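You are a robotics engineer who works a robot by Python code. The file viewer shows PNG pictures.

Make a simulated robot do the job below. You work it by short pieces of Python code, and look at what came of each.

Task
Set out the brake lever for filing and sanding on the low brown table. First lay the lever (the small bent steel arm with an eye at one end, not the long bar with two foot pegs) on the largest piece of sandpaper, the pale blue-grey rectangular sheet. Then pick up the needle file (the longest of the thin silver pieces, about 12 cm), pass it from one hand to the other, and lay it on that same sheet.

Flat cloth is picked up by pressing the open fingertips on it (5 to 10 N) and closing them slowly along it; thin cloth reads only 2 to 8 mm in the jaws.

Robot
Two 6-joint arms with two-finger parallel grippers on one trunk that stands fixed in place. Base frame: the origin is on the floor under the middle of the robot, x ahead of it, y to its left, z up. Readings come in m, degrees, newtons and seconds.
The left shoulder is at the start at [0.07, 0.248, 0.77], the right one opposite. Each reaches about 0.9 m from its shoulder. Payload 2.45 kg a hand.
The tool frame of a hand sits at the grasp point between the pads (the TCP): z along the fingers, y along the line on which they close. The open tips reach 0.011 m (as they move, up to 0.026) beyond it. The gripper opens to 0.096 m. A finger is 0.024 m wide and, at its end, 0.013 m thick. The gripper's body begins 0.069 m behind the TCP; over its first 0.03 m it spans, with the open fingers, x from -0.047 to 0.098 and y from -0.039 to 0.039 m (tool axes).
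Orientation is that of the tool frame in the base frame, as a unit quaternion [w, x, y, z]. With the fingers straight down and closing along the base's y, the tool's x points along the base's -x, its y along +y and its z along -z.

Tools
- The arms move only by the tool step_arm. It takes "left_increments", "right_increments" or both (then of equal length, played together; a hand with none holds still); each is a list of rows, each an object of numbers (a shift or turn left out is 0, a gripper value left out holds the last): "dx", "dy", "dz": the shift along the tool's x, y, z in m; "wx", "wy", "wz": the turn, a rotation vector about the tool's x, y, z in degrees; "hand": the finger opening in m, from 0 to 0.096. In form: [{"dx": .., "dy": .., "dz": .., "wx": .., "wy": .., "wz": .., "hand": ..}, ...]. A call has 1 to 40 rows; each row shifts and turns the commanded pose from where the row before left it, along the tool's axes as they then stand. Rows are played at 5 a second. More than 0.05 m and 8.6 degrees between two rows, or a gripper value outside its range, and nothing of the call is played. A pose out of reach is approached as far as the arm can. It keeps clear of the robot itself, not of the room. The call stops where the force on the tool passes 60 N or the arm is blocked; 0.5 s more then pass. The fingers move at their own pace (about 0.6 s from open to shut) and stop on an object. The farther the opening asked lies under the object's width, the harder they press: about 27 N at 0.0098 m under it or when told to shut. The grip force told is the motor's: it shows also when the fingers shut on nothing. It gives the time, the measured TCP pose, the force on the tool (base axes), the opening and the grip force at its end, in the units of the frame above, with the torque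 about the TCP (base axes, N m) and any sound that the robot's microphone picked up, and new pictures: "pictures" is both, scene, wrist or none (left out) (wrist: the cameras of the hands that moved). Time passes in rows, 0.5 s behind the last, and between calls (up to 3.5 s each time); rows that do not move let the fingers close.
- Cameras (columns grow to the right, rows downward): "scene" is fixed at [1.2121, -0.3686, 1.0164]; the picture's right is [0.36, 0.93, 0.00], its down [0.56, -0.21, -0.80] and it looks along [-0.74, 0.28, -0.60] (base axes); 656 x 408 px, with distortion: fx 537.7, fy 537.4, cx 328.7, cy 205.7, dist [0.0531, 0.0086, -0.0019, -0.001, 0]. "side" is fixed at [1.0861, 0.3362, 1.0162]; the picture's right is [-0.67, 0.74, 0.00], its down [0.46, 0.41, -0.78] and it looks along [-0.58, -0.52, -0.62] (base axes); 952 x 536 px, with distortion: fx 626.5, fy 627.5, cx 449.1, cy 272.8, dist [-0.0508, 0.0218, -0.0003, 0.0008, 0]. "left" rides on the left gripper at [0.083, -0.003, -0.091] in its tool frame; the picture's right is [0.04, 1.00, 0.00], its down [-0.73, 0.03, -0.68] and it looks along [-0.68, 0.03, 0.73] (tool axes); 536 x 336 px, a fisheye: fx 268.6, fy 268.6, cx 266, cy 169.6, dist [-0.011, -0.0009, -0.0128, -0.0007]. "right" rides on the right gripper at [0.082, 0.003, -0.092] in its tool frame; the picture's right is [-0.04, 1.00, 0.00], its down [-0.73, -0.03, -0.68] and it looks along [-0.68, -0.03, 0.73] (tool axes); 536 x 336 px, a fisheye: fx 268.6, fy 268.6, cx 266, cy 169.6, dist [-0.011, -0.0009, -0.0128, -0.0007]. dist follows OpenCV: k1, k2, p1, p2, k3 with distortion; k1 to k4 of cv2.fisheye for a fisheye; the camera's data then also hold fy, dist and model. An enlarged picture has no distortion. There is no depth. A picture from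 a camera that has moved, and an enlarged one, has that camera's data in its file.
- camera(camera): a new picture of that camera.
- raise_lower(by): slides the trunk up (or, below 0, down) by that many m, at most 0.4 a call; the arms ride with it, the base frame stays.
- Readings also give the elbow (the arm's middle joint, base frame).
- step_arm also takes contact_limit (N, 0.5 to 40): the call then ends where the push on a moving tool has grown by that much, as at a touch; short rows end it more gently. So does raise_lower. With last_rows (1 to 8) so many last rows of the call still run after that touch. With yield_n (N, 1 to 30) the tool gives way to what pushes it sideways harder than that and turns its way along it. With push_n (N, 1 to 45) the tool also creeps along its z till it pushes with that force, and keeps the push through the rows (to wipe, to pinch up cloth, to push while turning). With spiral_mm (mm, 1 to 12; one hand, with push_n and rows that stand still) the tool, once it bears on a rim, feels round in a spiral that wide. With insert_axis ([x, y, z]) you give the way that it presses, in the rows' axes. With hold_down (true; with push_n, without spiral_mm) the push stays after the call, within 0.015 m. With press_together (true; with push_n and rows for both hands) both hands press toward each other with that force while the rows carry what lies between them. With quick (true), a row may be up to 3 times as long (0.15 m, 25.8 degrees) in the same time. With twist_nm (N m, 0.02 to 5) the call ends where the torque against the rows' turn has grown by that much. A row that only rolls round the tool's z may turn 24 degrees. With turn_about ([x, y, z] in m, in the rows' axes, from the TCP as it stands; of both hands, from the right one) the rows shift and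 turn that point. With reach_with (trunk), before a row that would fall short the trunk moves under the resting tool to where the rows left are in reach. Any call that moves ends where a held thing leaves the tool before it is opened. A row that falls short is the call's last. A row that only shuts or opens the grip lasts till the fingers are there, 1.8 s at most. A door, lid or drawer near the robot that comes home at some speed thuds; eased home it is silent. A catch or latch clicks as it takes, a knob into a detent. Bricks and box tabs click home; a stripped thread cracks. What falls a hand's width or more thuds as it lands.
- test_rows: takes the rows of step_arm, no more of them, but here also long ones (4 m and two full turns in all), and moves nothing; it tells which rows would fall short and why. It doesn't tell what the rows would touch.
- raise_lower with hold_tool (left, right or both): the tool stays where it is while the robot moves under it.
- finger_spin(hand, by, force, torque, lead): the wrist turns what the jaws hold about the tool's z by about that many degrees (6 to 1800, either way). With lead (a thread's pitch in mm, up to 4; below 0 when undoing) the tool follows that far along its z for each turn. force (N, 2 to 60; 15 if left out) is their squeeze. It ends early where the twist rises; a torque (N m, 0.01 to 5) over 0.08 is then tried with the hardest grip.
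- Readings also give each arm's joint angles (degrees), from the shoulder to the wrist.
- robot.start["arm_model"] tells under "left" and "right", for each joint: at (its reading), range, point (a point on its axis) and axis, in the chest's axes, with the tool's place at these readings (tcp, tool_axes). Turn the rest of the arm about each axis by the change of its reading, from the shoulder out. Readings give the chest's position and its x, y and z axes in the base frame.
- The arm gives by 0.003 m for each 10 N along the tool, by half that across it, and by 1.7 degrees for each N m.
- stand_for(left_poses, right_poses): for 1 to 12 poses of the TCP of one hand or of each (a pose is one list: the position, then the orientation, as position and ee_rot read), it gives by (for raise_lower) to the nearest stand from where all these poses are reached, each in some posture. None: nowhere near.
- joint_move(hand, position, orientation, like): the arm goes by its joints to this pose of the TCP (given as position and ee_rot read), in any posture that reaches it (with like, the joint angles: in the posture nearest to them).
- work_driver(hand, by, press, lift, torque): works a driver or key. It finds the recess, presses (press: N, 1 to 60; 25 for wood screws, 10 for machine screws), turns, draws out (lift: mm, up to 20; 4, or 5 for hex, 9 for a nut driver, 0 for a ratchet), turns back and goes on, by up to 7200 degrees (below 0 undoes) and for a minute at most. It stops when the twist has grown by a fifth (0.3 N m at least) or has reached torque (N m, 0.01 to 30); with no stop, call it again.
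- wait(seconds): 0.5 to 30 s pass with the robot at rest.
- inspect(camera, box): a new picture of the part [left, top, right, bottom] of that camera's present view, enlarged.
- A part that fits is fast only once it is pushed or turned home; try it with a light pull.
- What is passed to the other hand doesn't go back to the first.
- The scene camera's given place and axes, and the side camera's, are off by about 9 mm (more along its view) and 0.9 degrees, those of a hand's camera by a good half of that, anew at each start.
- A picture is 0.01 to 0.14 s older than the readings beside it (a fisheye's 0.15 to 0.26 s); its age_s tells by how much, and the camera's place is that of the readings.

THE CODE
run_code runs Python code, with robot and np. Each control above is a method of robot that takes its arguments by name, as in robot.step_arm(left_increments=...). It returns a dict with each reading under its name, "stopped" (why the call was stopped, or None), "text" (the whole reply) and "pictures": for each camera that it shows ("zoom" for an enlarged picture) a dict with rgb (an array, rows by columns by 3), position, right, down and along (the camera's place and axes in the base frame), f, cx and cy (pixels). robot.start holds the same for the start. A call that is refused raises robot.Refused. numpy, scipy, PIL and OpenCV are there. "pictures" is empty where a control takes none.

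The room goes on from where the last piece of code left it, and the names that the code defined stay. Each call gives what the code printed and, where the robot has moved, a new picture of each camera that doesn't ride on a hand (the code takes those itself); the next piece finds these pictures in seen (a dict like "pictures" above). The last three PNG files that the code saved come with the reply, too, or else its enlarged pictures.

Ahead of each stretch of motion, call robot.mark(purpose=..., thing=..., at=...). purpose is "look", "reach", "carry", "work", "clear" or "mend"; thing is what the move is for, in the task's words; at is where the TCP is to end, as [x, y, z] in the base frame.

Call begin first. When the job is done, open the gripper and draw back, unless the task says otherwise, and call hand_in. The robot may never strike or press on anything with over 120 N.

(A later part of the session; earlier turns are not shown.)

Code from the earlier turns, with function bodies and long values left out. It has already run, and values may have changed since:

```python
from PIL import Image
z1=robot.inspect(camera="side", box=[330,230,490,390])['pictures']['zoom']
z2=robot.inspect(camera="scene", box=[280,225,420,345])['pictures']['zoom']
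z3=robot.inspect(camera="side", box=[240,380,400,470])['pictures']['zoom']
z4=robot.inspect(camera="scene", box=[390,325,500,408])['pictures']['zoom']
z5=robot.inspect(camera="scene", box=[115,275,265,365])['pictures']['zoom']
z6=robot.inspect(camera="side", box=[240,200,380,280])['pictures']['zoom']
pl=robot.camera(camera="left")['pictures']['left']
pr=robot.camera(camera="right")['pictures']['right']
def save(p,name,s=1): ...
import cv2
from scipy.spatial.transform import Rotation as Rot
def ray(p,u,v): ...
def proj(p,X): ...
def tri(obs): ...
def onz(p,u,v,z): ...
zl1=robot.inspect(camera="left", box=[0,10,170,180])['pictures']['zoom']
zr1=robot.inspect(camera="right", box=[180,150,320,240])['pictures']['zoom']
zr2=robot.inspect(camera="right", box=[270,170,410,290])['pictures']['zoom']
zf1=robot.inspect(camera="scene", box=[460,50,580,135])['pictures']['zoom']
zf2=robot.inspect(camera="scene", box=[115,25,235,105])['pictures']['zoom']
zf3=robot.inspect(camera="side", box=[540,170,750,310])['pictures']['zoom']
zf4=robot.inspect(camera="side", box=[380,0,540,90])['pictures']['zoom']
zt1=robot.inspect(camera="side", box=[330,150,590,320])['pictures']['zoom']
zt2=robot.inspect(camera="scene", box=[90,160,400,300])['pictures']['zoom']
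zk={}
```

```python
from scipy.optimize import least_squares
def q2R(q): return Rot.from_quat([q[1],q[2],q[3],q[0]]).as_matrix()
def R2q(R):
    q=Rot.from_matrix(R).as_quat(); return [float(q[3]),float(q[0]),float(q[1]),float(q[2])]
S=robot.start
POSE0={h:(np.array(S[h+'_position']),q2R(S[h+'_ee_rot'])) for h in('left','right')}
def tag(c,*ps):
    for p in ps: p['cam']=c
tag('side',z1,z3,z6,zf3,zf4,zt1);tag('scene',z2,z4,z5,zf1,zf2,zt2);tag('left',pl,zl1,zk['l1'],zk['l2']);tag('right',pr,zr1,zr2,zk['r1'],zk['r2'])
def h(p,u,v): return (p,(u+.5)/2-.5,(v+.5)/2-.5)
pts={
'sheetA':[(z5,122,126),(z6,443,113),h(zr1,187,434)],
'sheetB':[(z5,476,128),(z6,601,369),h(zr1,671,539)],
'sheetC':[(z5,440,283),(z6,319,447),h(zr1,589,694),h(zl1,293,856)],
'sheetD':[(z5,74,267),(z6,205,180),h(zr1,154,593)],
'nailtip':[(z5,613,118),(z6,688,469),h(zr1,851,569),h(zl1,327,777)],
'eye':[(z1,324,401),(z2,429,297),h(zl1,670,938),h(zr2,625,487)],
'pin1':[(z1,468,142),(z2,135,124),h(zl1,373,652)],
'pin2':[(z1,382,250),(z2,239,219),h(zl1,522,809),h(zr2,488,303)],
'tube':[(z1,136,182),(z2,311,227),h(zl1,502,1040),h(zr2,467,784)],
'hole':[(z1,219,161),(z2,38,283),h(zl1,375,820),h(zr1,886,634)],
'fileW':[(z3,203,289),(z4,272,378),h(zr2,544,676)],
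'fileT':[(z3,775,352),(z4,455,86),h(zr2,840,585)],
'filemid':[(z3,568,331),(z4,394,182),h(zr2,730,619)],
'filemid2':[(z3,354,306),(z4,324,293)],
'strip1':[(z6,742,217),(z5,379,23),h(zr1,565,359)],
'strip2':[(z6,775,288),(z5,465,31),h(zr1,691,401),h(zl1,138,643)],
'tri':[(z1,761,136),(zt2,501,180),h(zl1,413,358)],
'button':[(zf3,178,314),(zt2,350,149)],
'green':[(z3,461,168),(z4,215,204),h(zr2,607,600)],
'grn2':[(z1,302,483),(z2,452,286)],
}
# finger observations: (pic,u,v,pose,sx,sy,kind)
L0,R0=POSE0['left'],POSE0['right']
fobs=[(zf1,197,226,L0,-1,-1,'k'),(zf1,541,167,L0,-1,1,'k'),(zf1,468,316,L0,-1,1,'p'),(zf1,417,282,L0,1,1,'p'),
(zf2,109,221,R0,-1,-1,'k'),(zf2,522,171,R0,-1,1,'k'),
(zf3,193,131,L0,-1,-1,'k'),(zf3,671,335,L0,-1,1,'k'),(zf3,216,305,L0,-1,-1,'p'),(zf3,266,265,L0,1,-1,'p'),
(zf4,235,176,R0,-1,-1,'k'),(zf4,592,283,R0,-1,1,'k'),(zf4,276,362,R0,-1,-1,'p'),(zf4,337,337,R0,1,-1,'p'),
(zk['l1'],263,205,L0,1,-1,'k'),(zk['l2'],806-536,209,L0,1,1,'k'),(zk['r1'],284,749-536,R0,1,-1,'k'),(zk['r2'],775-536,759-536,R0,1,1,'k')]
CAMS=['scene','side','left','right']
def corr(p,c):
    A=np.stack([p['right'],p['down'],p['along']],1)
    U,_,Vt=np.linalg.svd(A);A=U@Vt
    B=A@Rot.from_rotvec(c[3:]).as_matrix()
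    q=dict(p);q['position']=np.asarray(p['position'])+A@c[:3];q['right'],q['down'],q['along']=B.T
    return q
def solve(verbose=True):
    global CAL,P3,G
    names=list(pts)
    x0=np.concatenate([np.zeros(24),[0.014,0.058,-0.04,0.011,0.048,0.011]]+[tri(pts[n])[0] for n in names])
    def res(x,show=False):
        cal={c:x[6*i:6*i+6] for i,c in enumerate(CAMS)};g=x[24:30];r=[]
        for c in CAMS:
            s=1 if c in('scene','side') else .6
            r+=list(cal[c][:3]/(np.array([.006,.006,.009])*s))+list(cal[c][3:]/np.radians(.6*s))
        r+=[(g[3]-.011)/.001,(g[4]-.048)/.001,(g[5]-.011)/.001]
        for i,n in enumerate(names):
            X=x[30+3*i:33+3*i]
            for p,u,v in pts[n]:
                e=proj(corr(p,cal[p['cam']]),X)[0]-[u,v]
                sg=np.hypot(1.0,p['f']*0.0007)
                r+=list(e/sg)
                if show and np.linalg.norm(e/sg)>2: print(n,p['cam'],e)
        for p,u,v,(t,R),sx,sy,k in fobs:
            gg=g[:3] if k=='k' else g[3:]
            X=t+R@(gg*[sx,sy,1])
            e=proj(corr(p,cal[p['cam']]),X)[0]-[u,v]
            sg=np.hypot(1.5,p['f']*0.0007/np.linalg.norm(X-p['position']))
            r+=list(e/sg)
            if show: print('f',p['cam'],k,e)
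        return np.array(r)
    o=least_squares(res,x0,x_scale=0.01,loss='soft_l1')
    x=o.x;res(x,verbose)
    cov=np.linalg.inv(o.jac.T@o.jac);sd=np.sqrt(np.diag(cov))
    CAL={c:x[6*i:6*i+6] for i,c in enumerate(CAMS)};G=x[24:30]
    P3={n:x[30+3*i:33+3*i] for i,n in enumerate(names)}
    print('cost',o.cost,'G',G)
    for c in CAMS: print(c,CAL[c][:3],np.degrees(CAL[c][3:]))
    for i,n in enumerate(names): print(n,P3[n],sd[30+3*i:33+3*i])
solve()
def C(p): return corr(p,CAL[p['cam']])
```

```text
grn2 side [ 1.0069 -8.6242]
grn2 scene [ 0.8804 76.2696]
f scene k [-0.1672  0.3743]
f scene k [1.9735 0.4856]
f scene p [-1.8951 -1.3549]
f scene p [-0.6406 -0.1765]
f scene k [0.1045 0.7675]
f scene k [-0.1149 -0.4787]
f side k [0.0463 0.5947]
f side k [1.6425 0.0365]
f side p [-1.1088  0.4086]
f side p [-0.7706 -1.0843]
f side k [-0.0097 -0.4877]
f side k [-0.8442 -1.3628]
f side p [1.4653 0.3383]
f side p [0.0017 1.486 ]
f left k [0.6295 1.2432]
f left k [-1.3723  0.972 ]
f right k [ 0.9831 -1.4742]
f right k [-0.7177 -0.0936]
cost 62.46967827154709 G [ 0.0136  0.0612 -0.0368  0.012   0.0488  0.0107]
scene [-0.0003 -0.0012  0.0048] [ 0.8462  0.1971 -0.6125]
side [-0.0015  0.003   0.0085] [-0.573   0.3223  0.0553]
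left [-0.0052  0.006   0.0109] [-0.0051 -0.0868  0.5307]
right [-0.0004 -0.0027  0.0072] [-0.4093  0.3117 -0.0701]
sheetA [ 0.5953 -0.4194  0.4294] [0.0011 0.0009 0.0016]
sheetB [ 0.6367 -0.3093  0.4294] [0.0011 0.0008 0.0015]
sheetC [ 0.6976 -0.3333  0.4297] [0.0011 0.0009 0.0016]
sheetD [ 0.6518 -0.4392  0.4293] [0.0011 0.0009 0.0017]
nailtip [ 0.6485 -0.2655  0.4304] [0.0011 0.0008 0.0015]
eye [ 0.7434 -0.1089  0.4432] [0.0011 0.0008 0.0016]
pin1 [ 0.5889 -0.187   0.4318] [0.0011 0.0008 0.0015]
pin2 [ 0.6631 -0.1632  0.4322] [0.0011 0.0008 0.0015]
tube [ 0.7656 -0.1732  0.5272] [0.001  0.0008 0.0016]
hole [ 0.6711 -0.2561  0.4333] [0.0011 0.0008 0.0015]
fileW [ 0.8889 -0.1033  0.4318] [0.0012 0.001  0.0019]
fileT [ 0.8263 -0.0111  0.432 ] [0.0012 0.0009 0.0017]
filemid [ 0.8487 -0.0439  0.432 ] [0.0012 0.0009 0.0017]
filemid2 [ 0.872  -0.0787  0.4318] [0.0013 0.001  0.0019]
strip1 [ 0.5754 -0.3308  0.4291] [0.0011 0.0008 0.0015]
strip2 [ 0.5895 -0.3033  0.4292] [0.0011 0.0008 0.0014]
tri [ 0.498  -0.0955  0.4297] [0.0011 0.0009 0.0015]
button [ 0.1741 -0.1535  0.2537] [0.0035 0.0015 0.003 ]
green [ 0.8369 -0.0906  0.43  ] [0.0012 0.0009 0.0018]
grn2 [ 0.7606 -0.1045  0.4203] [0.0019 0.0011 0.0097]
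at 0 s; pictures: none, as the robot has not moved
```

```python
del pts['grn2']; solve(False)
def ortho(p,z,x0,x1,y0,y1,s=3000,grid=0.02):
    # picture: right = +y, down = +x
    W=int((y1-y0)*s);H=int((x1-x0)*s)
    yy,xx=np.meshgrid(y0+np.arange(W)/s,x0+np.arange(H)/s)
    uv=proj(p,np.stack([xx.ravel(),yy.ravel(),np.full(xx.size,z)],1)).astype(np.float32)
    im=cv2.remap(np.asarray(p['rgb']).astype(np.uint8),uv[:,0].reshape(H,W),uv[:,1].reshape(H,W),cv2.INTER_CUBIC)
    ov=im.copy()
    for gx in np.arange(np.ceil(x0/grid)*grid,x1,grid):
        r=int(round((gx-x0)*s));cv2.line(ov,(0,r),(W,r),(0,255,0),1);cv2.putText(im,'%.2f'%gx,(2,r-2),0,.4,(255,255,0),1);cv2.putText(ov,'%.2f'%gx,(2,r-2),0,.4,(255,255,0),1)
    for gy in np.arange(np.ceil(y0/grid)*grid,y1,grid):
        c=int(round((gy-y0)*s));cv2.line(ov,(c,0),(c,H),(0,255,0),1);cv2.putText(im,'%.2f'%gy,(c+2,12),0,.4,(255,255,0),1);cv2.putText(ov,'%.2f'%gy,(c+2,12),0,.4,(255,255,0),1)
    return cv2.addWeighted(im,.75,ov,.25,0)
a=ortho(C(z1),0.435,0.53,0.79,-0.23,-0.03);b=ortho(C(z2),0.435,0.53,0.79,-0.23,-0.03)
Image.fromarray(np.hstack([a,b])).save('o1.png')
zs=robot.inspect(camera="side", box=[60,150,590,520])['pictures']['zoom'];tag('side',zs)
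zc=robot.inspect(camera="scene", box=[90,170,530,408])['pictures']['zoom'];tag('scene',zc)
Image.fromarray(ortho(C(zs),0.429,0.38,1.02,-0.56,0.08,1600,0.05)).save('o2.png')
Image.fromarray(ortho(C(zc),0.429,0.38,1.02,-0.56,0.08,1600,0.05)).save('o3.png')
```

```text
cost 12.48355802207453 G [ 0.0135  0.0612 -0.0368  0.012   0.0488  0.0107]
scene [-0.0003 -0.0012  0.0048] [ 0.8492  0.1957 -0.6151]
side [-0.0016  0.0029  0.0083] [-0.5781  0.3239  0.0627]
left [-0.0052  0.006   0.0109] [-0.0081 -0.0907  0.5298]
right [-0.0004 -0.0027  0.0073] [-0.414   0.3116 -0.0691]
sheetA [ 0.5954 -0.4194  0.4294] [0.0011 0.0009 0.0016]
sheetB [ 0.6367 -0.3093  0.4294] [0.0011 0.0008 0.0015]
sheetC [ 0.6976 -0.3333  0.4297] [0.0011 0.0009 0.0016]
sheetD [ 0.6518 -0.4392  0.4293] [0.0011 0.0009 0.0017]
nailtip [ 0.6486 -0.2655  0.4305] [0.0011 0.0008 0.0015]
eye [ 0.7435 -0.1089  0.4432] [0.0011 0.0008 0.0016]
pin1 [ 0.5889 -0.187   0.4318] [0.0011 0.0009 0.0015]
pin2 [ 0.6632 -0.1632  0.4322] [0.0011 0.0008 0.0015]
tube [ 0.7656 -0.1732  0.5272] [0.001  0.0008 0.0016]
hole [ 0.6712 -0.2561  0.4333] [0.0011 0.0008 0.0015]
fileW [ 0.8889 -0.1033  0.4319] [0.0012 0.001  0.0019]
fileT [ 0.8264 -0.0111  0.4321] [0.0012 0.0009 0.0017]
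filemid [ 0.8487 -0.0439  0.432 ] [0.0012 0.0009 0.0017]
filemid2 [ 0.8721 -0.0787  0.4319] [0.0013 0.001  0.0019]
strip1 [ 0.5754 -0.3308  0.4292] [0.0011 0.0008 0.0015]
strip2 [ 0.5895 -0.3033  0.4293] [0.0011 0.0008 0.0014]
tri [ 0.4981 -0.0955  0.4297] [0.0011 0.0009 0.0015]
button [ 0.1741 -0.1535  0.2536] [0.0035 0.0015 0.003 ]
green [ 0.8369 -0.0906  0.43  ] [0.0012 0.0009 0.0018]
at 0 s; pictures: o1.png, o2.png, o3.png
```

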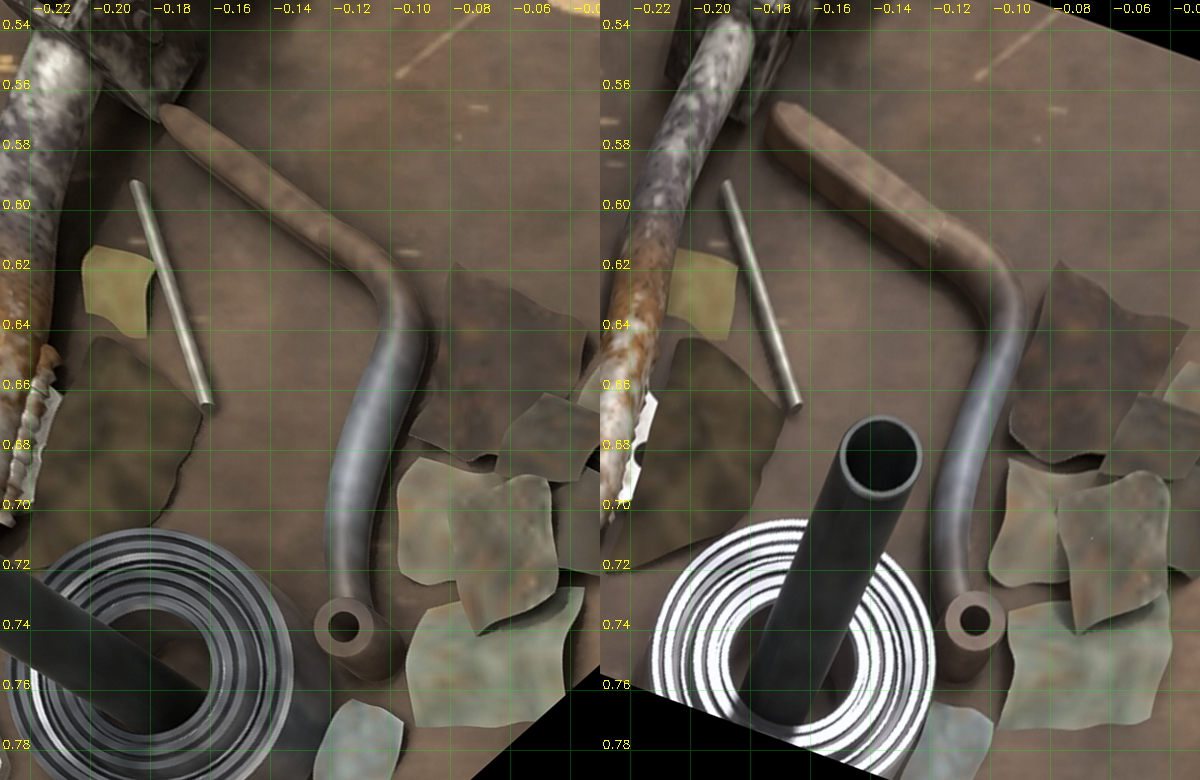

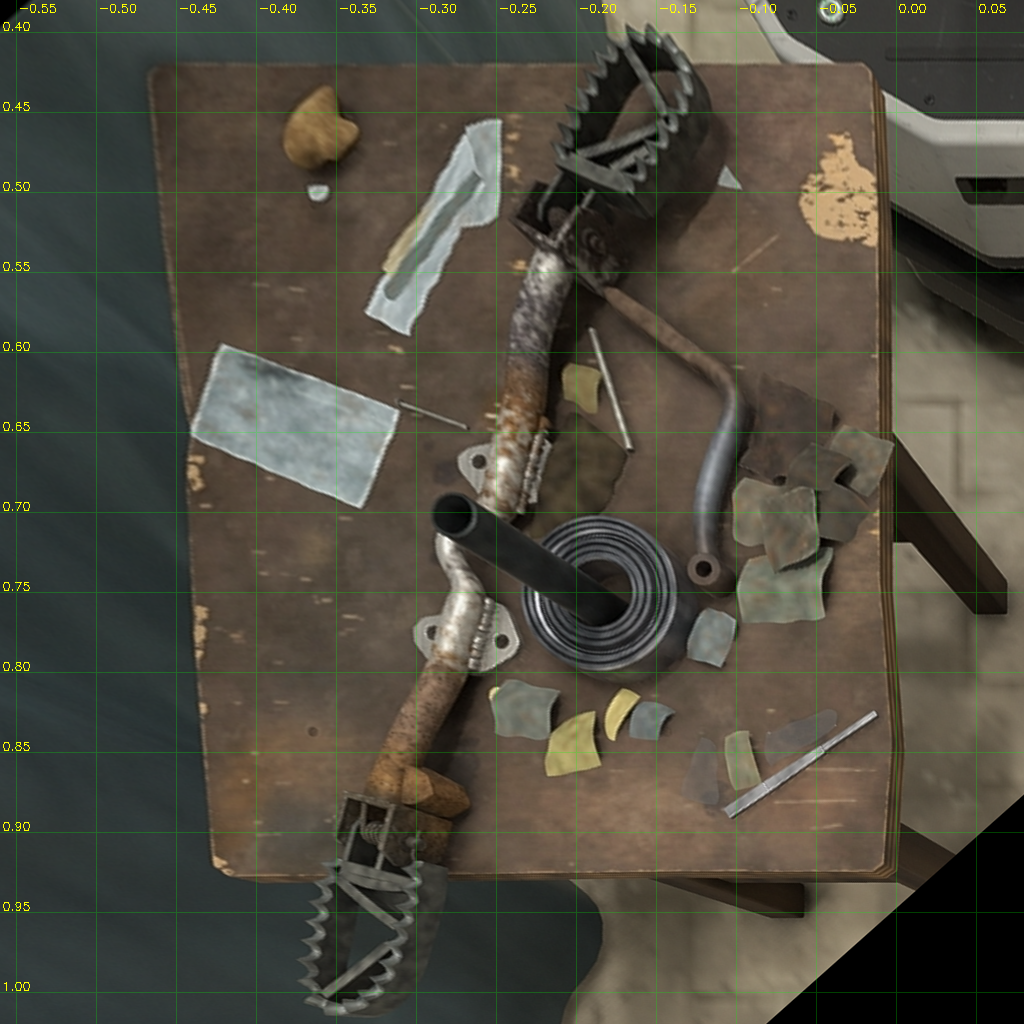

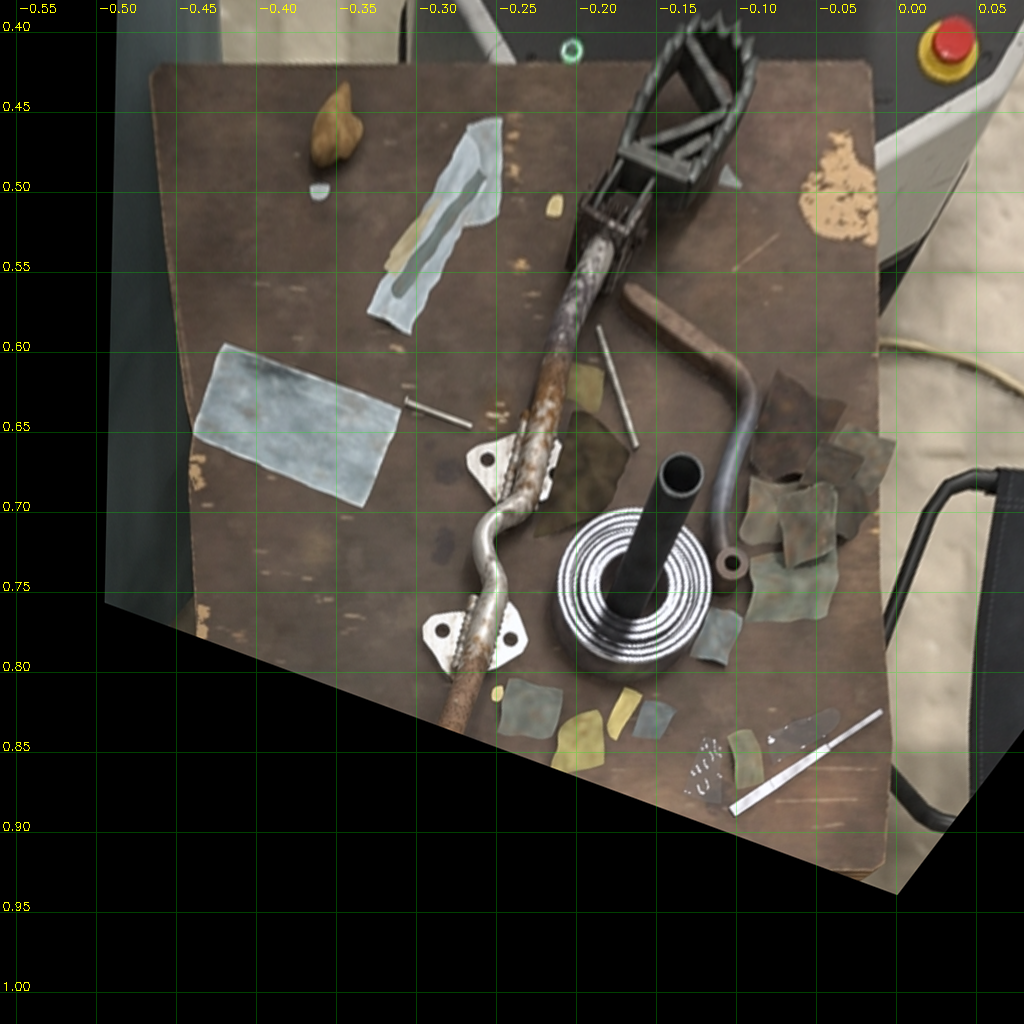

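```python
ps=S['pictures']['side'];pc=S['pictures']['scene'];tag('side',ps);tag('scene',pc)
for uv in [(0,503),(40,478),(100,455),(150,442),(185,425),(498,215)]:
    print('tarp floor side',onz(C(ps),*uv,0))
for uv in [(418,30),(385,75),(352,115),(352,165),(392,420),(380,490)]:
    print('tarp floor r',onz(C(pr),uv[0]/2,uv[1]/2,0))
for uv in [(75,0),(100,100),(125,200),(132,230)]:
    o,d=ray(C(pc),*uv); print('scene silhouette',[ (o+d*(x-o[0])/d[0]) for x in (0.8,0.6,0.4,0.3,0.2)])
for uv in [(505,0),(503,100),(500,200)]:
    o,d=ray(C(ps),*uv); print('side silhouette',[ (o+d*(y-o[1])/d[1]) for y in (-0.4,-0.45,-0.5,-0.55)])
print('stool',tri([(C(pc),447,266),(C(pl),508/2,0)]))
zst=robot.inspect(camera="side", box=[520,400,780,536])['pictures']['zoom'];tag('side',zst)
zst2=robot.inspect(camera="scene", box=[420,230,656,408])['pictures']['zoom'];tag('scene',zst2)
zst3=robot.inspect(camera="left", box=[230,0,440,130])['pictures']['zoom'];tag('left',zst3)
```

```text
tarp floor side [ 1.1739 -0.6599  0.    ]
tarp floor side [ 1.1039 -0.659   0.    ]
tarp floor side [ 1.0048 -0.6249  0.    ]
tarp floor side [ 0.9246 -0.5813  0.    ]
tarp floor side [ 0.8569 -0.5671  0.    ]
tarp floor side [-0.1448 -0.5654  0.    ]
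tarp floor r [ 0.3948 -0.4536  0.    ]
tarp floor r [ 0.4555 -0.5086  0.    ]
tarp floor r [ 0.5105 -0.5683  0.    ]
tarp floor r [ 0.5927 -0.5846  0.    ]
tarp floor r [ 1.2105 -0.6493  0.    ]
tarp floor r [ 1.5253 -0.7621  0.    ]
scene silhouette [array([ 0.8   , -0.3914,  0.9072]), array([ 0.6   , -0.4033,  0.8546]), array([ 0.4   , -0.4151,  0.802 ]), array([ 0.3   , -0.421 ,  0.7757]), array([ 0.2   , -0.4269,  0.7494])]
scene silhouette [array([ 0.8   , -0.393 ,  0.8364]), array([ 0.6   , -0.4056,  0.7491]), array([ 0.4   , -0.4182,  0.6618]), array([ 0.3   , -0.4245,  0.6181]), array([ 0.2   , -0.4308,  0.5744])]
scene silhouette [array([ 0.8   , -0.3944,  0.7454]), array([ 0.6   , -0.4077,  0.6134]), array([ 0.4   , -0.421 ,  0.4814]), array([ 0.3   , -0.4276,  0.4154]), array([ 0.2   , -0.4343,  0.3494])]
scene silhouette [array([ 0.8   , -0.3951,  0.7131]), array([ 0.6   , -0.4088,  0.5652]), array([ 0.4   , -0.4225,  0.4174]), array([ 0.3   , -0.4293,  0.3435]), array([ 0.2   , -0.4362,  0.2695])]
side silhouette [array([ 0.1005, -0.4   ,  0.6758]), array([ 0.0334, -0.45  ,  0.6531]), array([-0.0338, -0.5   ,  0.6303]), array([-0.101 , -0.55  ,  0.6076])]
side silhouette [array([ 0.0886, -0.4   ,  0.4744]), array([ 0.0206, -0.45  ,  0.4379]), array([-0.0474, -0.5   ,  0.4014]), array([-0.1154, -0.55  ,  0.3649])]
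side silhouette [array([ 0.0774, -0.4   ,  0.2255]), array([ 0.0086, -0.45  ,  0.172 ]), array([-0.0601, -0.5   ,  0.1185]), array([-0.1289, -0.55  ,  0.065 ])]
stool (array([0.5957, 0.1217, 0.3273]), [0.0128, 0.0128])
at 0 s; pictures: 025_zoom.png, 026_zoom.png, 027_zoom.png
```

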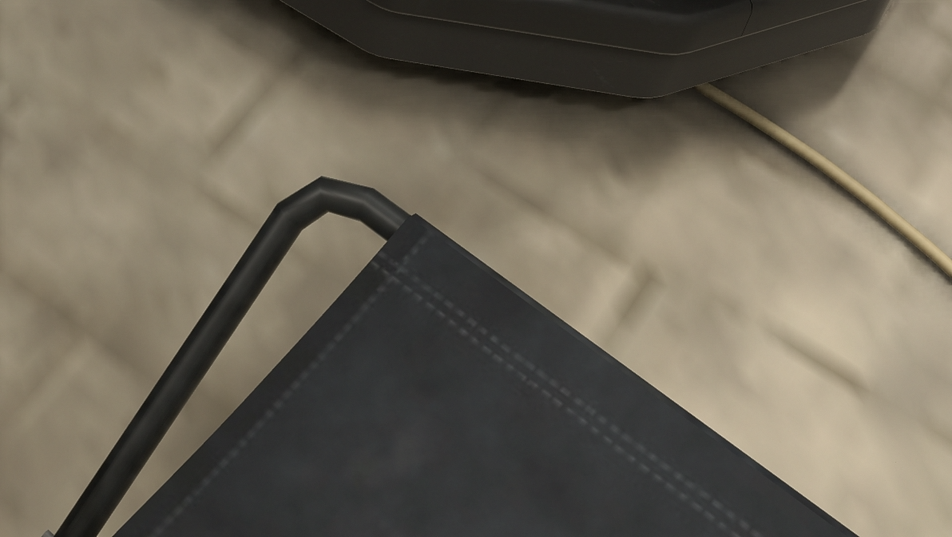

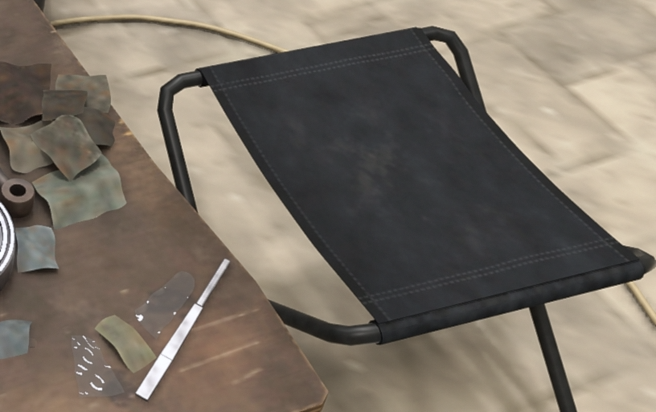

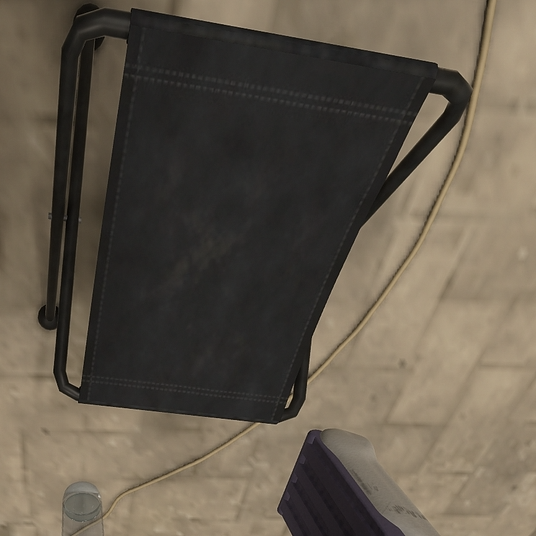

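```python
print('stool',tri([(C(zst),415,214),(C(zst2),198,68),(C(zst3),131,8)]), tri([(C(zst2),377,322),(C(zst3),79,402)]))
zta=robot.inspect(camera="right", box=[90,0,260,336])['pictures']['zoom'];tag('right',zta)
im=np.clip((zta['rgb']/255.)**0.7*300,0,255).astype(np.uint8)
Image.fromarray(im).resize((1072,1072),Image.LANCZOS).save('a.png')
zfa=robot.inspect(camera="side", box=[320,420,380,455])['pictures']['zoom'];tag('side',zfa);save(zfa,'b.png')
zfb=robot.inspect(camera="left", box=[30,10,120,135])['pictures']['zoom'];tag('left',zfb);save(zfb,'c.png',2)
for z in (zta,zfa,zfb): print(z['f'],z['cx'],z['cy'])
```

```text
stool (array([0.5213, 0.1847, 0.2645]), [0.0011, 0.0011, 0.0012]) (array([0.8082, 0.1579, 0.2733]), [0.002, 0.002])
294.0 412.1 271.7
9151.3 1932.0 -2146.9
518.6 852.7 593.9
at 0 s; pictures: a.png, b.png, c.png
```

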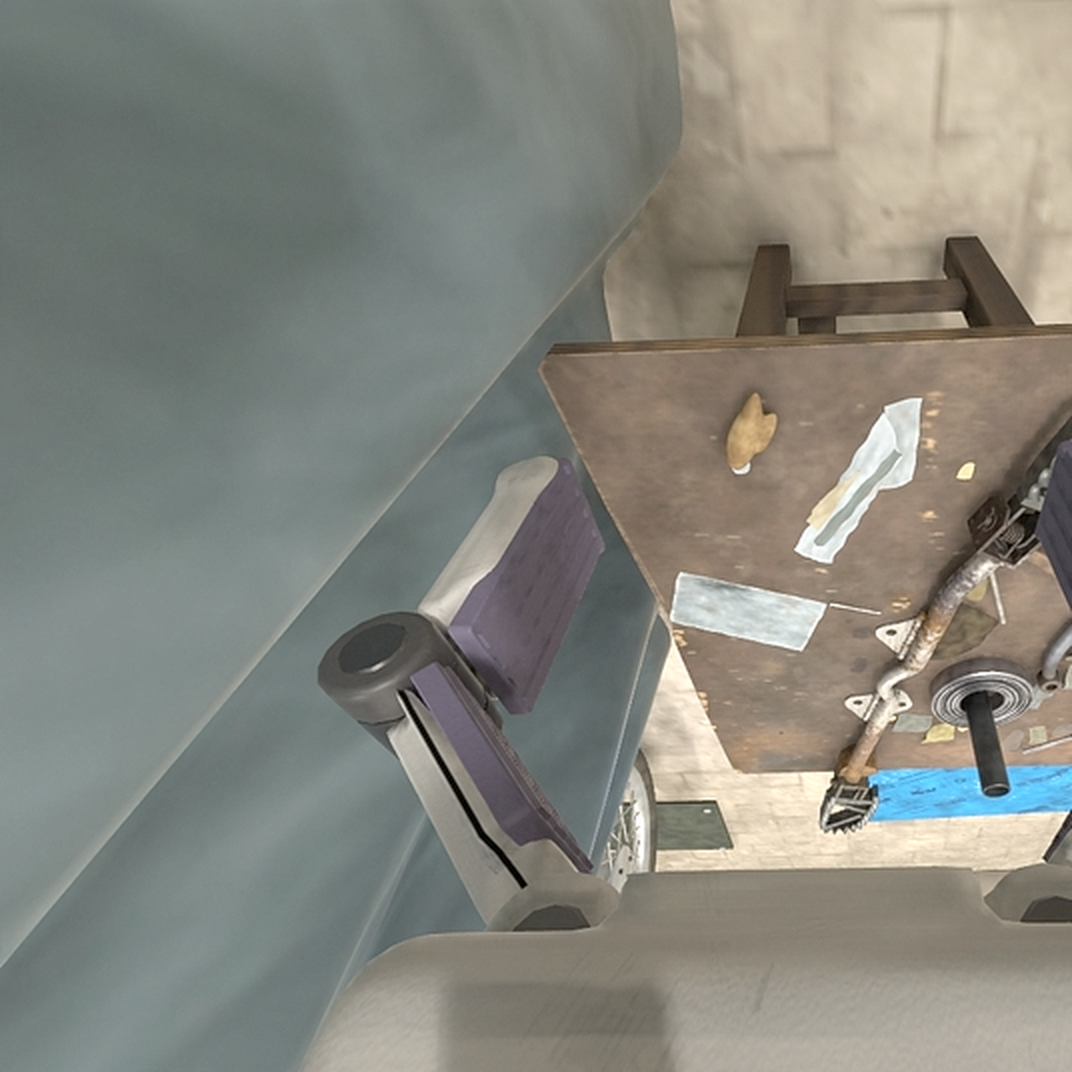

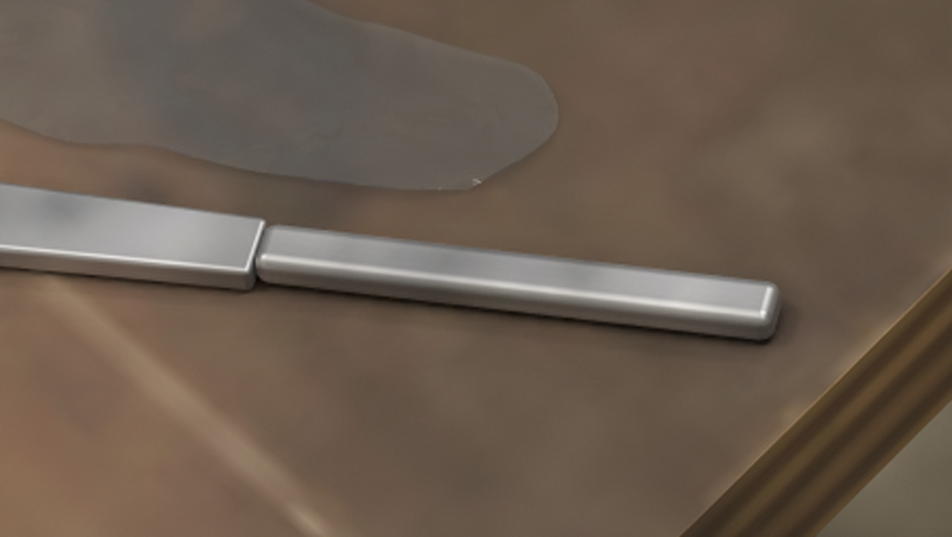

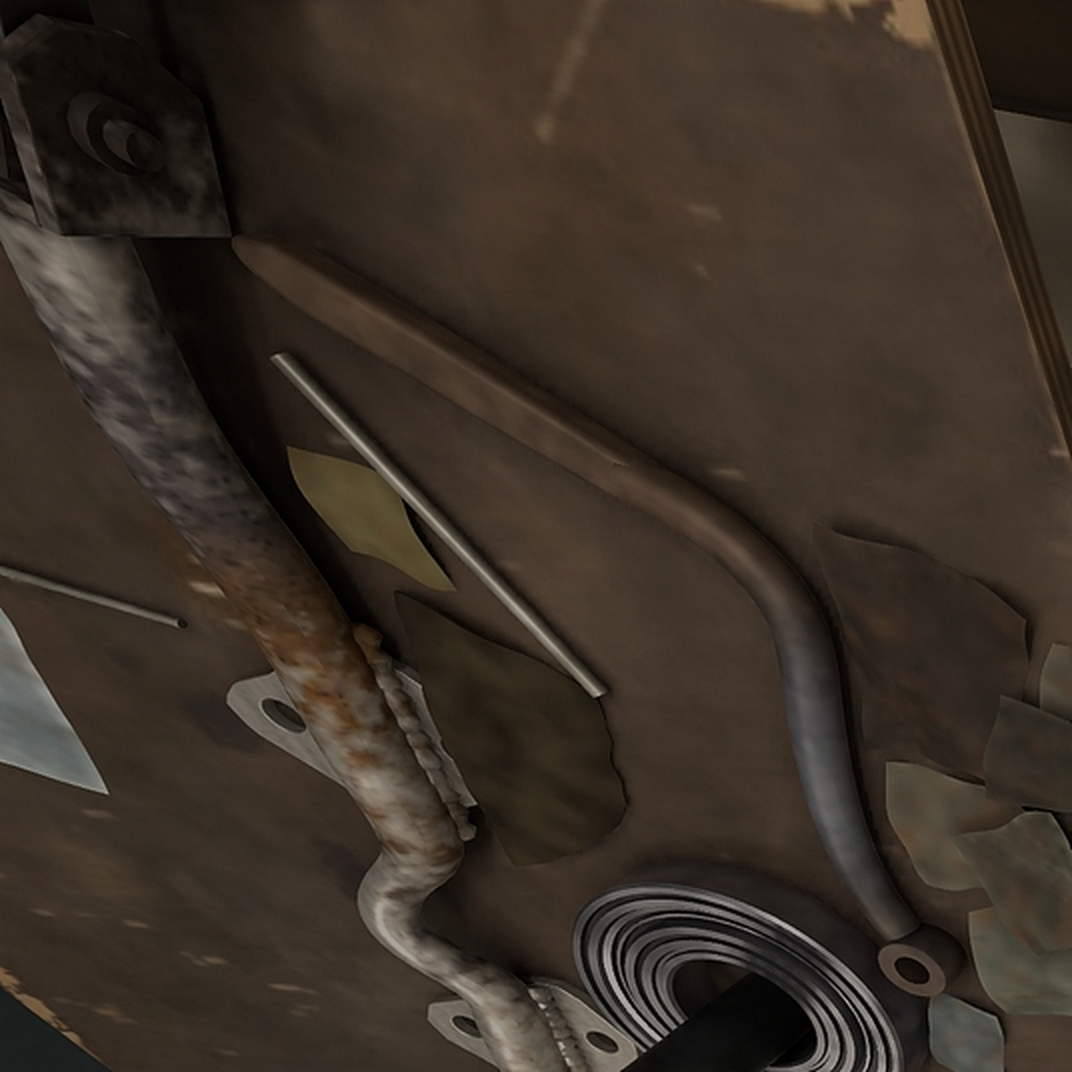

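```python
def vline(a,b):
    (o1,d1),(o2,d2)=a,b
    t=np.linalg.solve(np.array([d1[:2],-d2[:2]]).T,o2[:2]-o1[:2]);return o1+t[0]*d1,o2+t[1]*d2
for uv in [(600,262),(300,617),(2,963)]:
    print(vline(ray(C(zta),uv[0]/2,uv[1]/2),ray(C(zt1),415,100)))
print(vline(ray(C(zta),150,308),ray(C(pc),100,100)))
# lever centreline by hand-picked midline points in 3 views
c1=np.array([(524,128),(531,160),(541,200),(552,235),(558,262),(553,283),(535,295),(500,309),(460,323),(425,336),(395,353),(368,375),(350,392)])
c2=np.array([(153,86),(180,93),(220,102),(260,110),(295,114),(325,120),(350,133),(364,155),(367,185),(368,215),(376,245),(390,272),(408,294)])
c3=np.array([(236,245),(300,280),(400,342),(500,405),(600,465),(680,507),(740,547),(785,597),(806,660),(818,730),(832,800),(860,865),(898,925)])/2
def dist_poly(P,q):
    a=P[:-1];b=P[1:];t=np.clip(((q-a)*(b-a)).sum(1)/((b-a)**2).sum(1),0,1);return np.linalg.norm(a+t[:,None]*(b-a)-q,axis=1).min()
Cz1,Cz2,Cz3=C(z1),C(z2),C(zfb)
LEV=[]
for u,v in c2:
    zs_=np.arange(0.425,0.45,0.0002);e=[]
    for z in zs_:
        X=onz(Cz2,u,v,z)
        e.append((dist_poly(c1,proj(Cz1,X)[0]),dist_poly(c3,proj(Cz3,X)[0])))
    e=np.array(e);i=np.argmin((e**2).sum(1));X=onz(Cz2,u,v,zs_[i]);LEV.append(X);print(X,e[i])
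LEV=np.array(LEV)
Cf=C(zfa)
print('handle top far/near',onz(Cf,520,254,0.432),onz(Cf,512,292,0.432),'bottom near',onz(Cf,512,312,0.4288))
print('blade',onz(Cf,264,220,0.432),onz(Cf,247,273,0.432),onz(Cf,248,291,0.4288))
Image.fromarray(np.hstack([ortho(C(z3),0.432,0.80,0.91,-0.125,0.005,4500,0.01),ortho(C(z4),0.432,0.80,0.91,-0.125,0.005,4500,0.01)])).save('a.png')
```

```text
(array([ 0.3261, -0.3594,  0.5793]), array([ 0.3261, -0.3594,  0.401 ]))
(array([ 0.3256, -0.3599,  0.7002]), array([ 0.3256, -0.3599,  0.4006]))
(array([ 0.3252, -0.3602,  0.7325]), array([ 0.3252, -0.3602,  0.4003]))
(array([ 0.374 , -0.4199,  0.6575]), array([ 0.374 , -0.4199,  0.6504]))
[ 0.5701 -0.1722  0.4356] [2.8279 1.8553]
[ 0.5784 -0.1615  0.4348] [2.4432 1.2872]
[ 0.5907 -0.1458  0.4346] [2.396  1.4431]
[ 0.6024 -0.13    0.4346] [2.0386 1.6551]
[ 0.6118 -0.1161  0.4358] [0.5543 0.0294]
[ 0.6205 -0.1045  0.4358] [0.5355 0.7235]
[ 0.6315 -0.0965  0.4346] [0.3656 0.9023]
[ 0.6483 -0.0968  0.4356] [0.1842 0.0474]
[ 0.6665 -0.1032  0.4354] [0.3495 0.3667]
[ 0.6832 -0.1099  0.4346] [0.7542 1.1511]
[ 0.7008 -0.1138  0.4344] [0.4872 0.9754]
[ 0.7167 -0.1142  0.4336] [0.3248 0.7408]
[ 0.7306 -0.1121  0.4334] [5.9872 2.2411]
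handle top far/near [ 0.8361 -0.0285  0.432 ] [ 0.8388 -0.0264  0.432 ] bottom near [ 0.8387 -0.027   0.4288]
blade [ 0.847  -0.0453  0.432 ] [ 0.851  -0.0426  0.432 ] [ 0.8507 -0.0433  0.4288]
at 0 s; pictures: a.png
```

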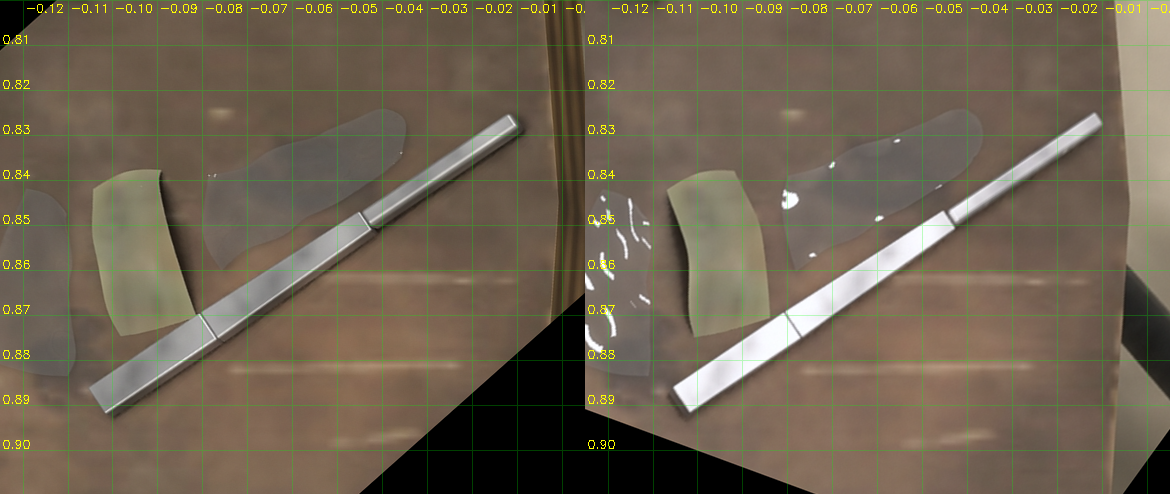

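```python
AM=S['arm_model']
CH=(np.array(S['chest position']),np.array(S['chest axes']).T)
def fk(hand,q,dz=0.,ch=None):
    m=AM[hand];R=np.eye(3);t=np.zeros(3);P=[]
    cp,cR=ch or CH
    for i in range(7):
        p=np.array(m['point'][i]);a=np.array(m['axis'][i])
        P.append(R@p+t)
        if np.linalg.norm(a)>0:
            Ri=Rot.from_rotvec(a/np.linalg.norm(a)*np.radians(q[i]-m['at'][i])).as_matrix()
            t=R@(p-Ri@p)+t;R=R@Ri
    tcp=R@np.array(m['tcp'])+t;A=R@np.array(m['tool_axes']).T
    o=cp+[0,0,dz]
    return o+cR@tcp,Rot.from_matrix(cR@A).as_matrix(),np.array([o+cR@p for p in P])
IDX=[0,1,3,4,5,6]
def ik(hand,pos,R,q0,dz=0.):
    rg=np.array(AM[hand]['range'])[IDX]
    def full(x): q=np.zeros(7);q[IDX]=x;return q
    def f(x):
        t,A,_=fk(hand,full(x),dz);return np.r_[t-pos,0.3*Rot.from_matrix(A@R.T).as_rotvec()]
    o=least_squares(f,np.clip(np.array(q0,float)[IDX],rg[:,0]+.01,rg[:,1]-.01),bounds=(rg[:,0],rg[:,1]))
    return full(o.x),np.linalg.norm(o.fun)
def Rdown(xyaw):
    a=np.radians(xyaw);x=np.array([np.cos(a),np.sin(a),0]);z=np.array([0,0,-1.]);return np.stack([x,np.cross(z,x),z],1)
def Rtilt(dirdeg,th):
    # fingers lean toward dirdeg by th, camera underneath
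    return Rdown(dirdeg+180)@Rot.from_rotvec([0,-np.radians(th),0]).as_matrix()
print(Rtilt(-56,60))
qR0=S['right_joint angles'];qL0=S['left_joint angles']
print(fk('right',qR0)[0],fk('left',qL0)[0])
qh,e=ik('right',np.array([0.664,-0.102,0.63]),Rdown(159.4),[130,-15,0,70,-10,-55,0]);print(qh,e)
print('flipped',ik('right',np.array([0.664,-0.102,0.63]),Rdown(159.4),qR0))
for s in np.linspace(0,1,11):
    q=np.array(qR0)*(1-s)+qh*s;t,A,P=fk('right',q);print(round(s,1),'tcp',t,'cam',t+A@[0.098,0,-0.09],'elbow',P[3])
fd=(P3['fileW']-P3['fileT'])*[1,1,0];fd/=np.linalg.norm(fd);fang=np.degrees(np.arctan2(fd[1],fd[0]));print(fd,fang)
ZT=0.4288
for th in (50,55,60,65,70):
  for dz in (0,-0.08,-0.12,-0.16):
    R=Rtilt(fang,th);c=P3['fileT']+fd*0.017;c[2]=ZT
    t=c-R@[0.012,0,0.026]
    q,e=ik('left',t,R,qL0,dz);print(th,dz,t,q.round(0),round(e,4))
R=Rtilt(fang,60);t=c-R@[0.012,0,0.026]
print(robot.stand_for(left_poses=[list(map(float,t))+R2q(R)])['text'])
```

```text
[[-0.2796  0.829   0.4843]
 [ 0.4145  0.5592 -0.718 ]
 [-0.866   0.     -0.5   ]]
[ 0.3517 -0.3017  0.6569] [0.6241 0.1542 0.659 ]
[126.3812 -15.6547   0.      64.2731  10.4897 -61.48    28.261 ] 3.421950310521986e-09
flipped (array([  95.2275,  -18.6744,    0.    ,    2.    ,  164.    ,  100.0753,
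       -142.7372]), np.float64(0.11185051290219357))
0.0 tcp [ 0.3517 -0.3017  0.6569] cam [ 0.2536 -0.3016  0.7467] elbow [ 0.1717 -0.3748  1.1086]
0.1 tcp [ 0.4434 -0.3165  0.6678] cam [ 0.327  -0.2981  0.7296] elbow [ 0.1983 -0.3527  1.1072]
0.2 tcp [ 0.5263 -0.3134  0.6874] cam [ 0.4003 -0.288   0.7216] elbow [ 0.2247 -0.3302  1.1024]
0.3 tcp [ 0.5952 -0.2914  0.7079] cam [ 0.4649 -0.2678  0.7217] elbow [ 0.2505 -0.3074  1.0942]
0.4 tcp [ 0.6461 -0.2544  0.7219] cam [ 0.5141 -0.2384  0.7259] elbow [ 0.2752 -0.2843  1.0827]
0.5 tcp [ 0.6779 -0.2095  0.7247] cam [ 0.545  -0.2044  0.7302] elbow [ 0.2984 -0.2611  1.0682]
0.6 tcp [ 0.6916 -0.1653  0.7151] cam [ 0.5598 -0.1714  0.7326] elbow [ 0.3198 -0.2379  1.0507]
0.7 tcp [ 0.6913 -0.1296  0.6953] cam [ 0.5644 -0.1426  0.7332] elbow [ 0.3389 -0.2147  1.0307]
0.8 tcp [ 0.6826 -0.1074  0.6704] cam [ 0.5652 -0.1175  0.7322] elbow [ 0.3554 -0.1916  1.0084]
0.9 tcp [ 0.6718 -0.0992  0.6467] cam [ 0.5671 -0.0933  0.7286] elbow [ 0.3689 -0.1687  0.9842]
1.0 tcp [ 0.664 -0.102  0.63 ] cam [ 0.5723 -0.0675  0.72  ] elbow [ 0.3794 -0.1462  0.9584]
[ 0.561  -0.8278 -0.    ] -55.87274504300933
50 0 [ 0.8291 -0.015   0.4547] [ 79. -11.   0.  10.  51. -41. -76.] 0.0157
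50 -0.08 [ 0.8291 -0.015   0.4547] [ 86. -11.   0.  10.  47. -47. -69.] 0.0011
50 -0.12 [ 0.8291 -0.015   0.4547] [ 95. -11.   0.  22.  51. -45. -73.] 0.0
50 -0.16 [ 0.8291 -0.015   0.4547] [100. -11.   0.  25.  51. -46. -71.] 0.0
55 0 [ 0.8278 -0.0132  0.4535] [ 78. -10.   0.  10.  59. -40. -84.] 0.0114
55 -0.08 [ 0.8278 -0.0132  0.4535] [ 91. -10.   0.  25.  63. -41. -86.] 0.0
55 -0.12 [ 0.8278 -0.0132  0.4535] [ 98. -11.   0.  31.  65. -41. -87.] 0.0
55 -0.16 [ 0.8278 -0.0132  0.4535] [103. -11.   0.  34.  64. -42. -84.] 0.0
60 0 [ 0.8266 -0.0115  0.4522] [ 77.  -9.   0.  10.  68. -40. -92.] 0.0087
60 -0.08 [ 0.8266 -0.0115  0.4522] [ 93. -10.   0.  31.  76. -40. -99.] 0.0
60 -0.12 [ 0.8266 -0.0115  0.4522] [ 99. -10.   0.  36.  77. -41. -99.] 0.0
60 -0.16 [ 0.8266 -0.0115  0.4522] [103. -10.   0.  39.  76. -42. -96.] 0.0
65 0 [ 0.8255 -0.0098  0.4507] [  75.   -9.    0.   10.   77.  -41. -100.] 0.0076
65 -0.08 [ 0.8255 -0.0098  0.4507] [  92.   -9.    0.   33.   87.  -42. -110.] 0.0
65 -0.12 [ 0.8255 -0.0098  0.4507] [  98.   -9.    0.   39.   88.  -42. -109.] 0.0
65 -0.16 [ 0.8255 -0.0098  0.4507] [ 103.  -10.    0.   43.   87.  -42. -107.] 0.0
70 0 [ 0.8245 -0.0083  0.449 ] [  74.   -8.    0.   10.   86.  -43. -108.] 0.0083
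70 -0.08 [ 0.8245 -0.0083  0.449 ] [  91.   -9.    0.   35.   96.  -44. -118.] 0.0
70 -0.12 [ 0.8245 -0.0083  0.449 ] [  97.   -9.    0.   41.   97.  -44. -118.] 0.0
70 -0.16 [ 0.8245 -0.0083  0.449 ] [ 103.   -9.    0.   45.   96.  -45. -116.] 0.0
by: None
at 0 s; pictures: scene, side
```

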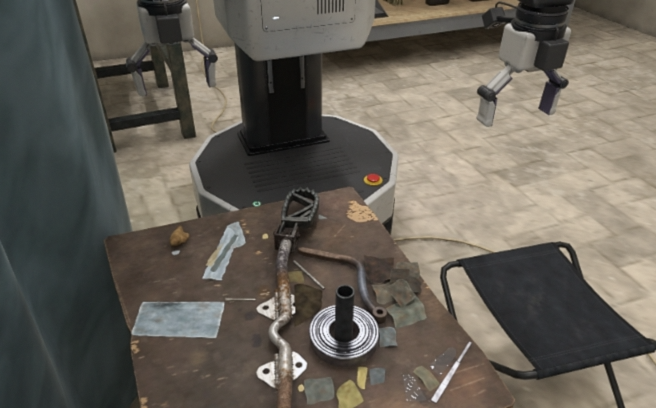

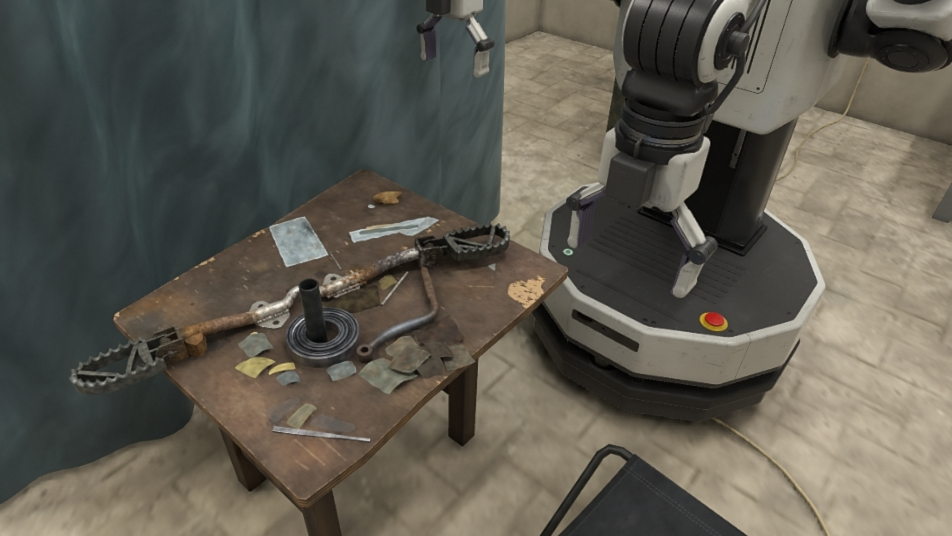

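```python
def row(p0,R0,p1,R1,hand=None):
    d=R0.T@(np.asarray(p1)-p0);w=np.degrees(Rot.from_matrix(R0.T@R1).as_rotvec())
    r=dict(dx=float(d[0]),dy=float(d[1]),dz=float(d[2]),wx=float(w[0]),wy=float(w[1]),wz=float(w[2]))
    if hand is not None: r['hand']=float(hand)
    return r
def pl_(t,R): return list(map(float,t))+R2q(R)
for th in (45,50,55,60,65,70,75,80,85):
    R=Rtilt(fang,th);t=c-R@[0.012,0,0.026]
    R2=R@np.diag([-1,-1,1.])
    print(th,robot.stand_for(left_poses=[pl_(t,R)])['text'],'| cam on top',robot.stand_for(left_poses=[pl_(t,R2)])['text'])
for th in (60,70,80):
    R=Rtilt(fang,th);t=c-R@[0.012,0,0.026]
    print(th,robot.test_rows(left_increments=[row(*L0,t,R)])['text'])
```

```text
45 by: None | cam on top by: None
50 by: None | cam on top by: None
55 by: None | cam on top by: None
60 by: None | cam on top by: None
65 by: None | cam on top by: None
70 by: -0.2 | cam on top by: -0.2
75 by: -0.2 | cam on top by: -0.2
80 by: -0.2 | cam on top by: -0.2
85 by: -0.2 | cam on top by: -0.2
60 left hand would fall short: row 1 (row 1: the arm is stretched; short by 0.008 m and 2.0 degrees; the last pose is in reach with the trunk moved by -0.05 m; with reach_with the robot looks for a place from which the rows are in reach)
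70 left hand would fall short: row 1 (row 1: the arm is stretched; short by 0.007 m and 2.0 degrees; the last pose is in reach with the trunk moved by -0.05 m; with reach_with the robot looks for a place from which the rows are in reach)
80 left hand would fall short: row 1 (row 1: the arm is stretched; short by 0.011 m and 3.0 degrees; the last pose is in reach with the trunk moved by -0.05 m; with reach_with the robot looks for a place from which the rows are in reach)
at 0 s; pictures: scene, side
```

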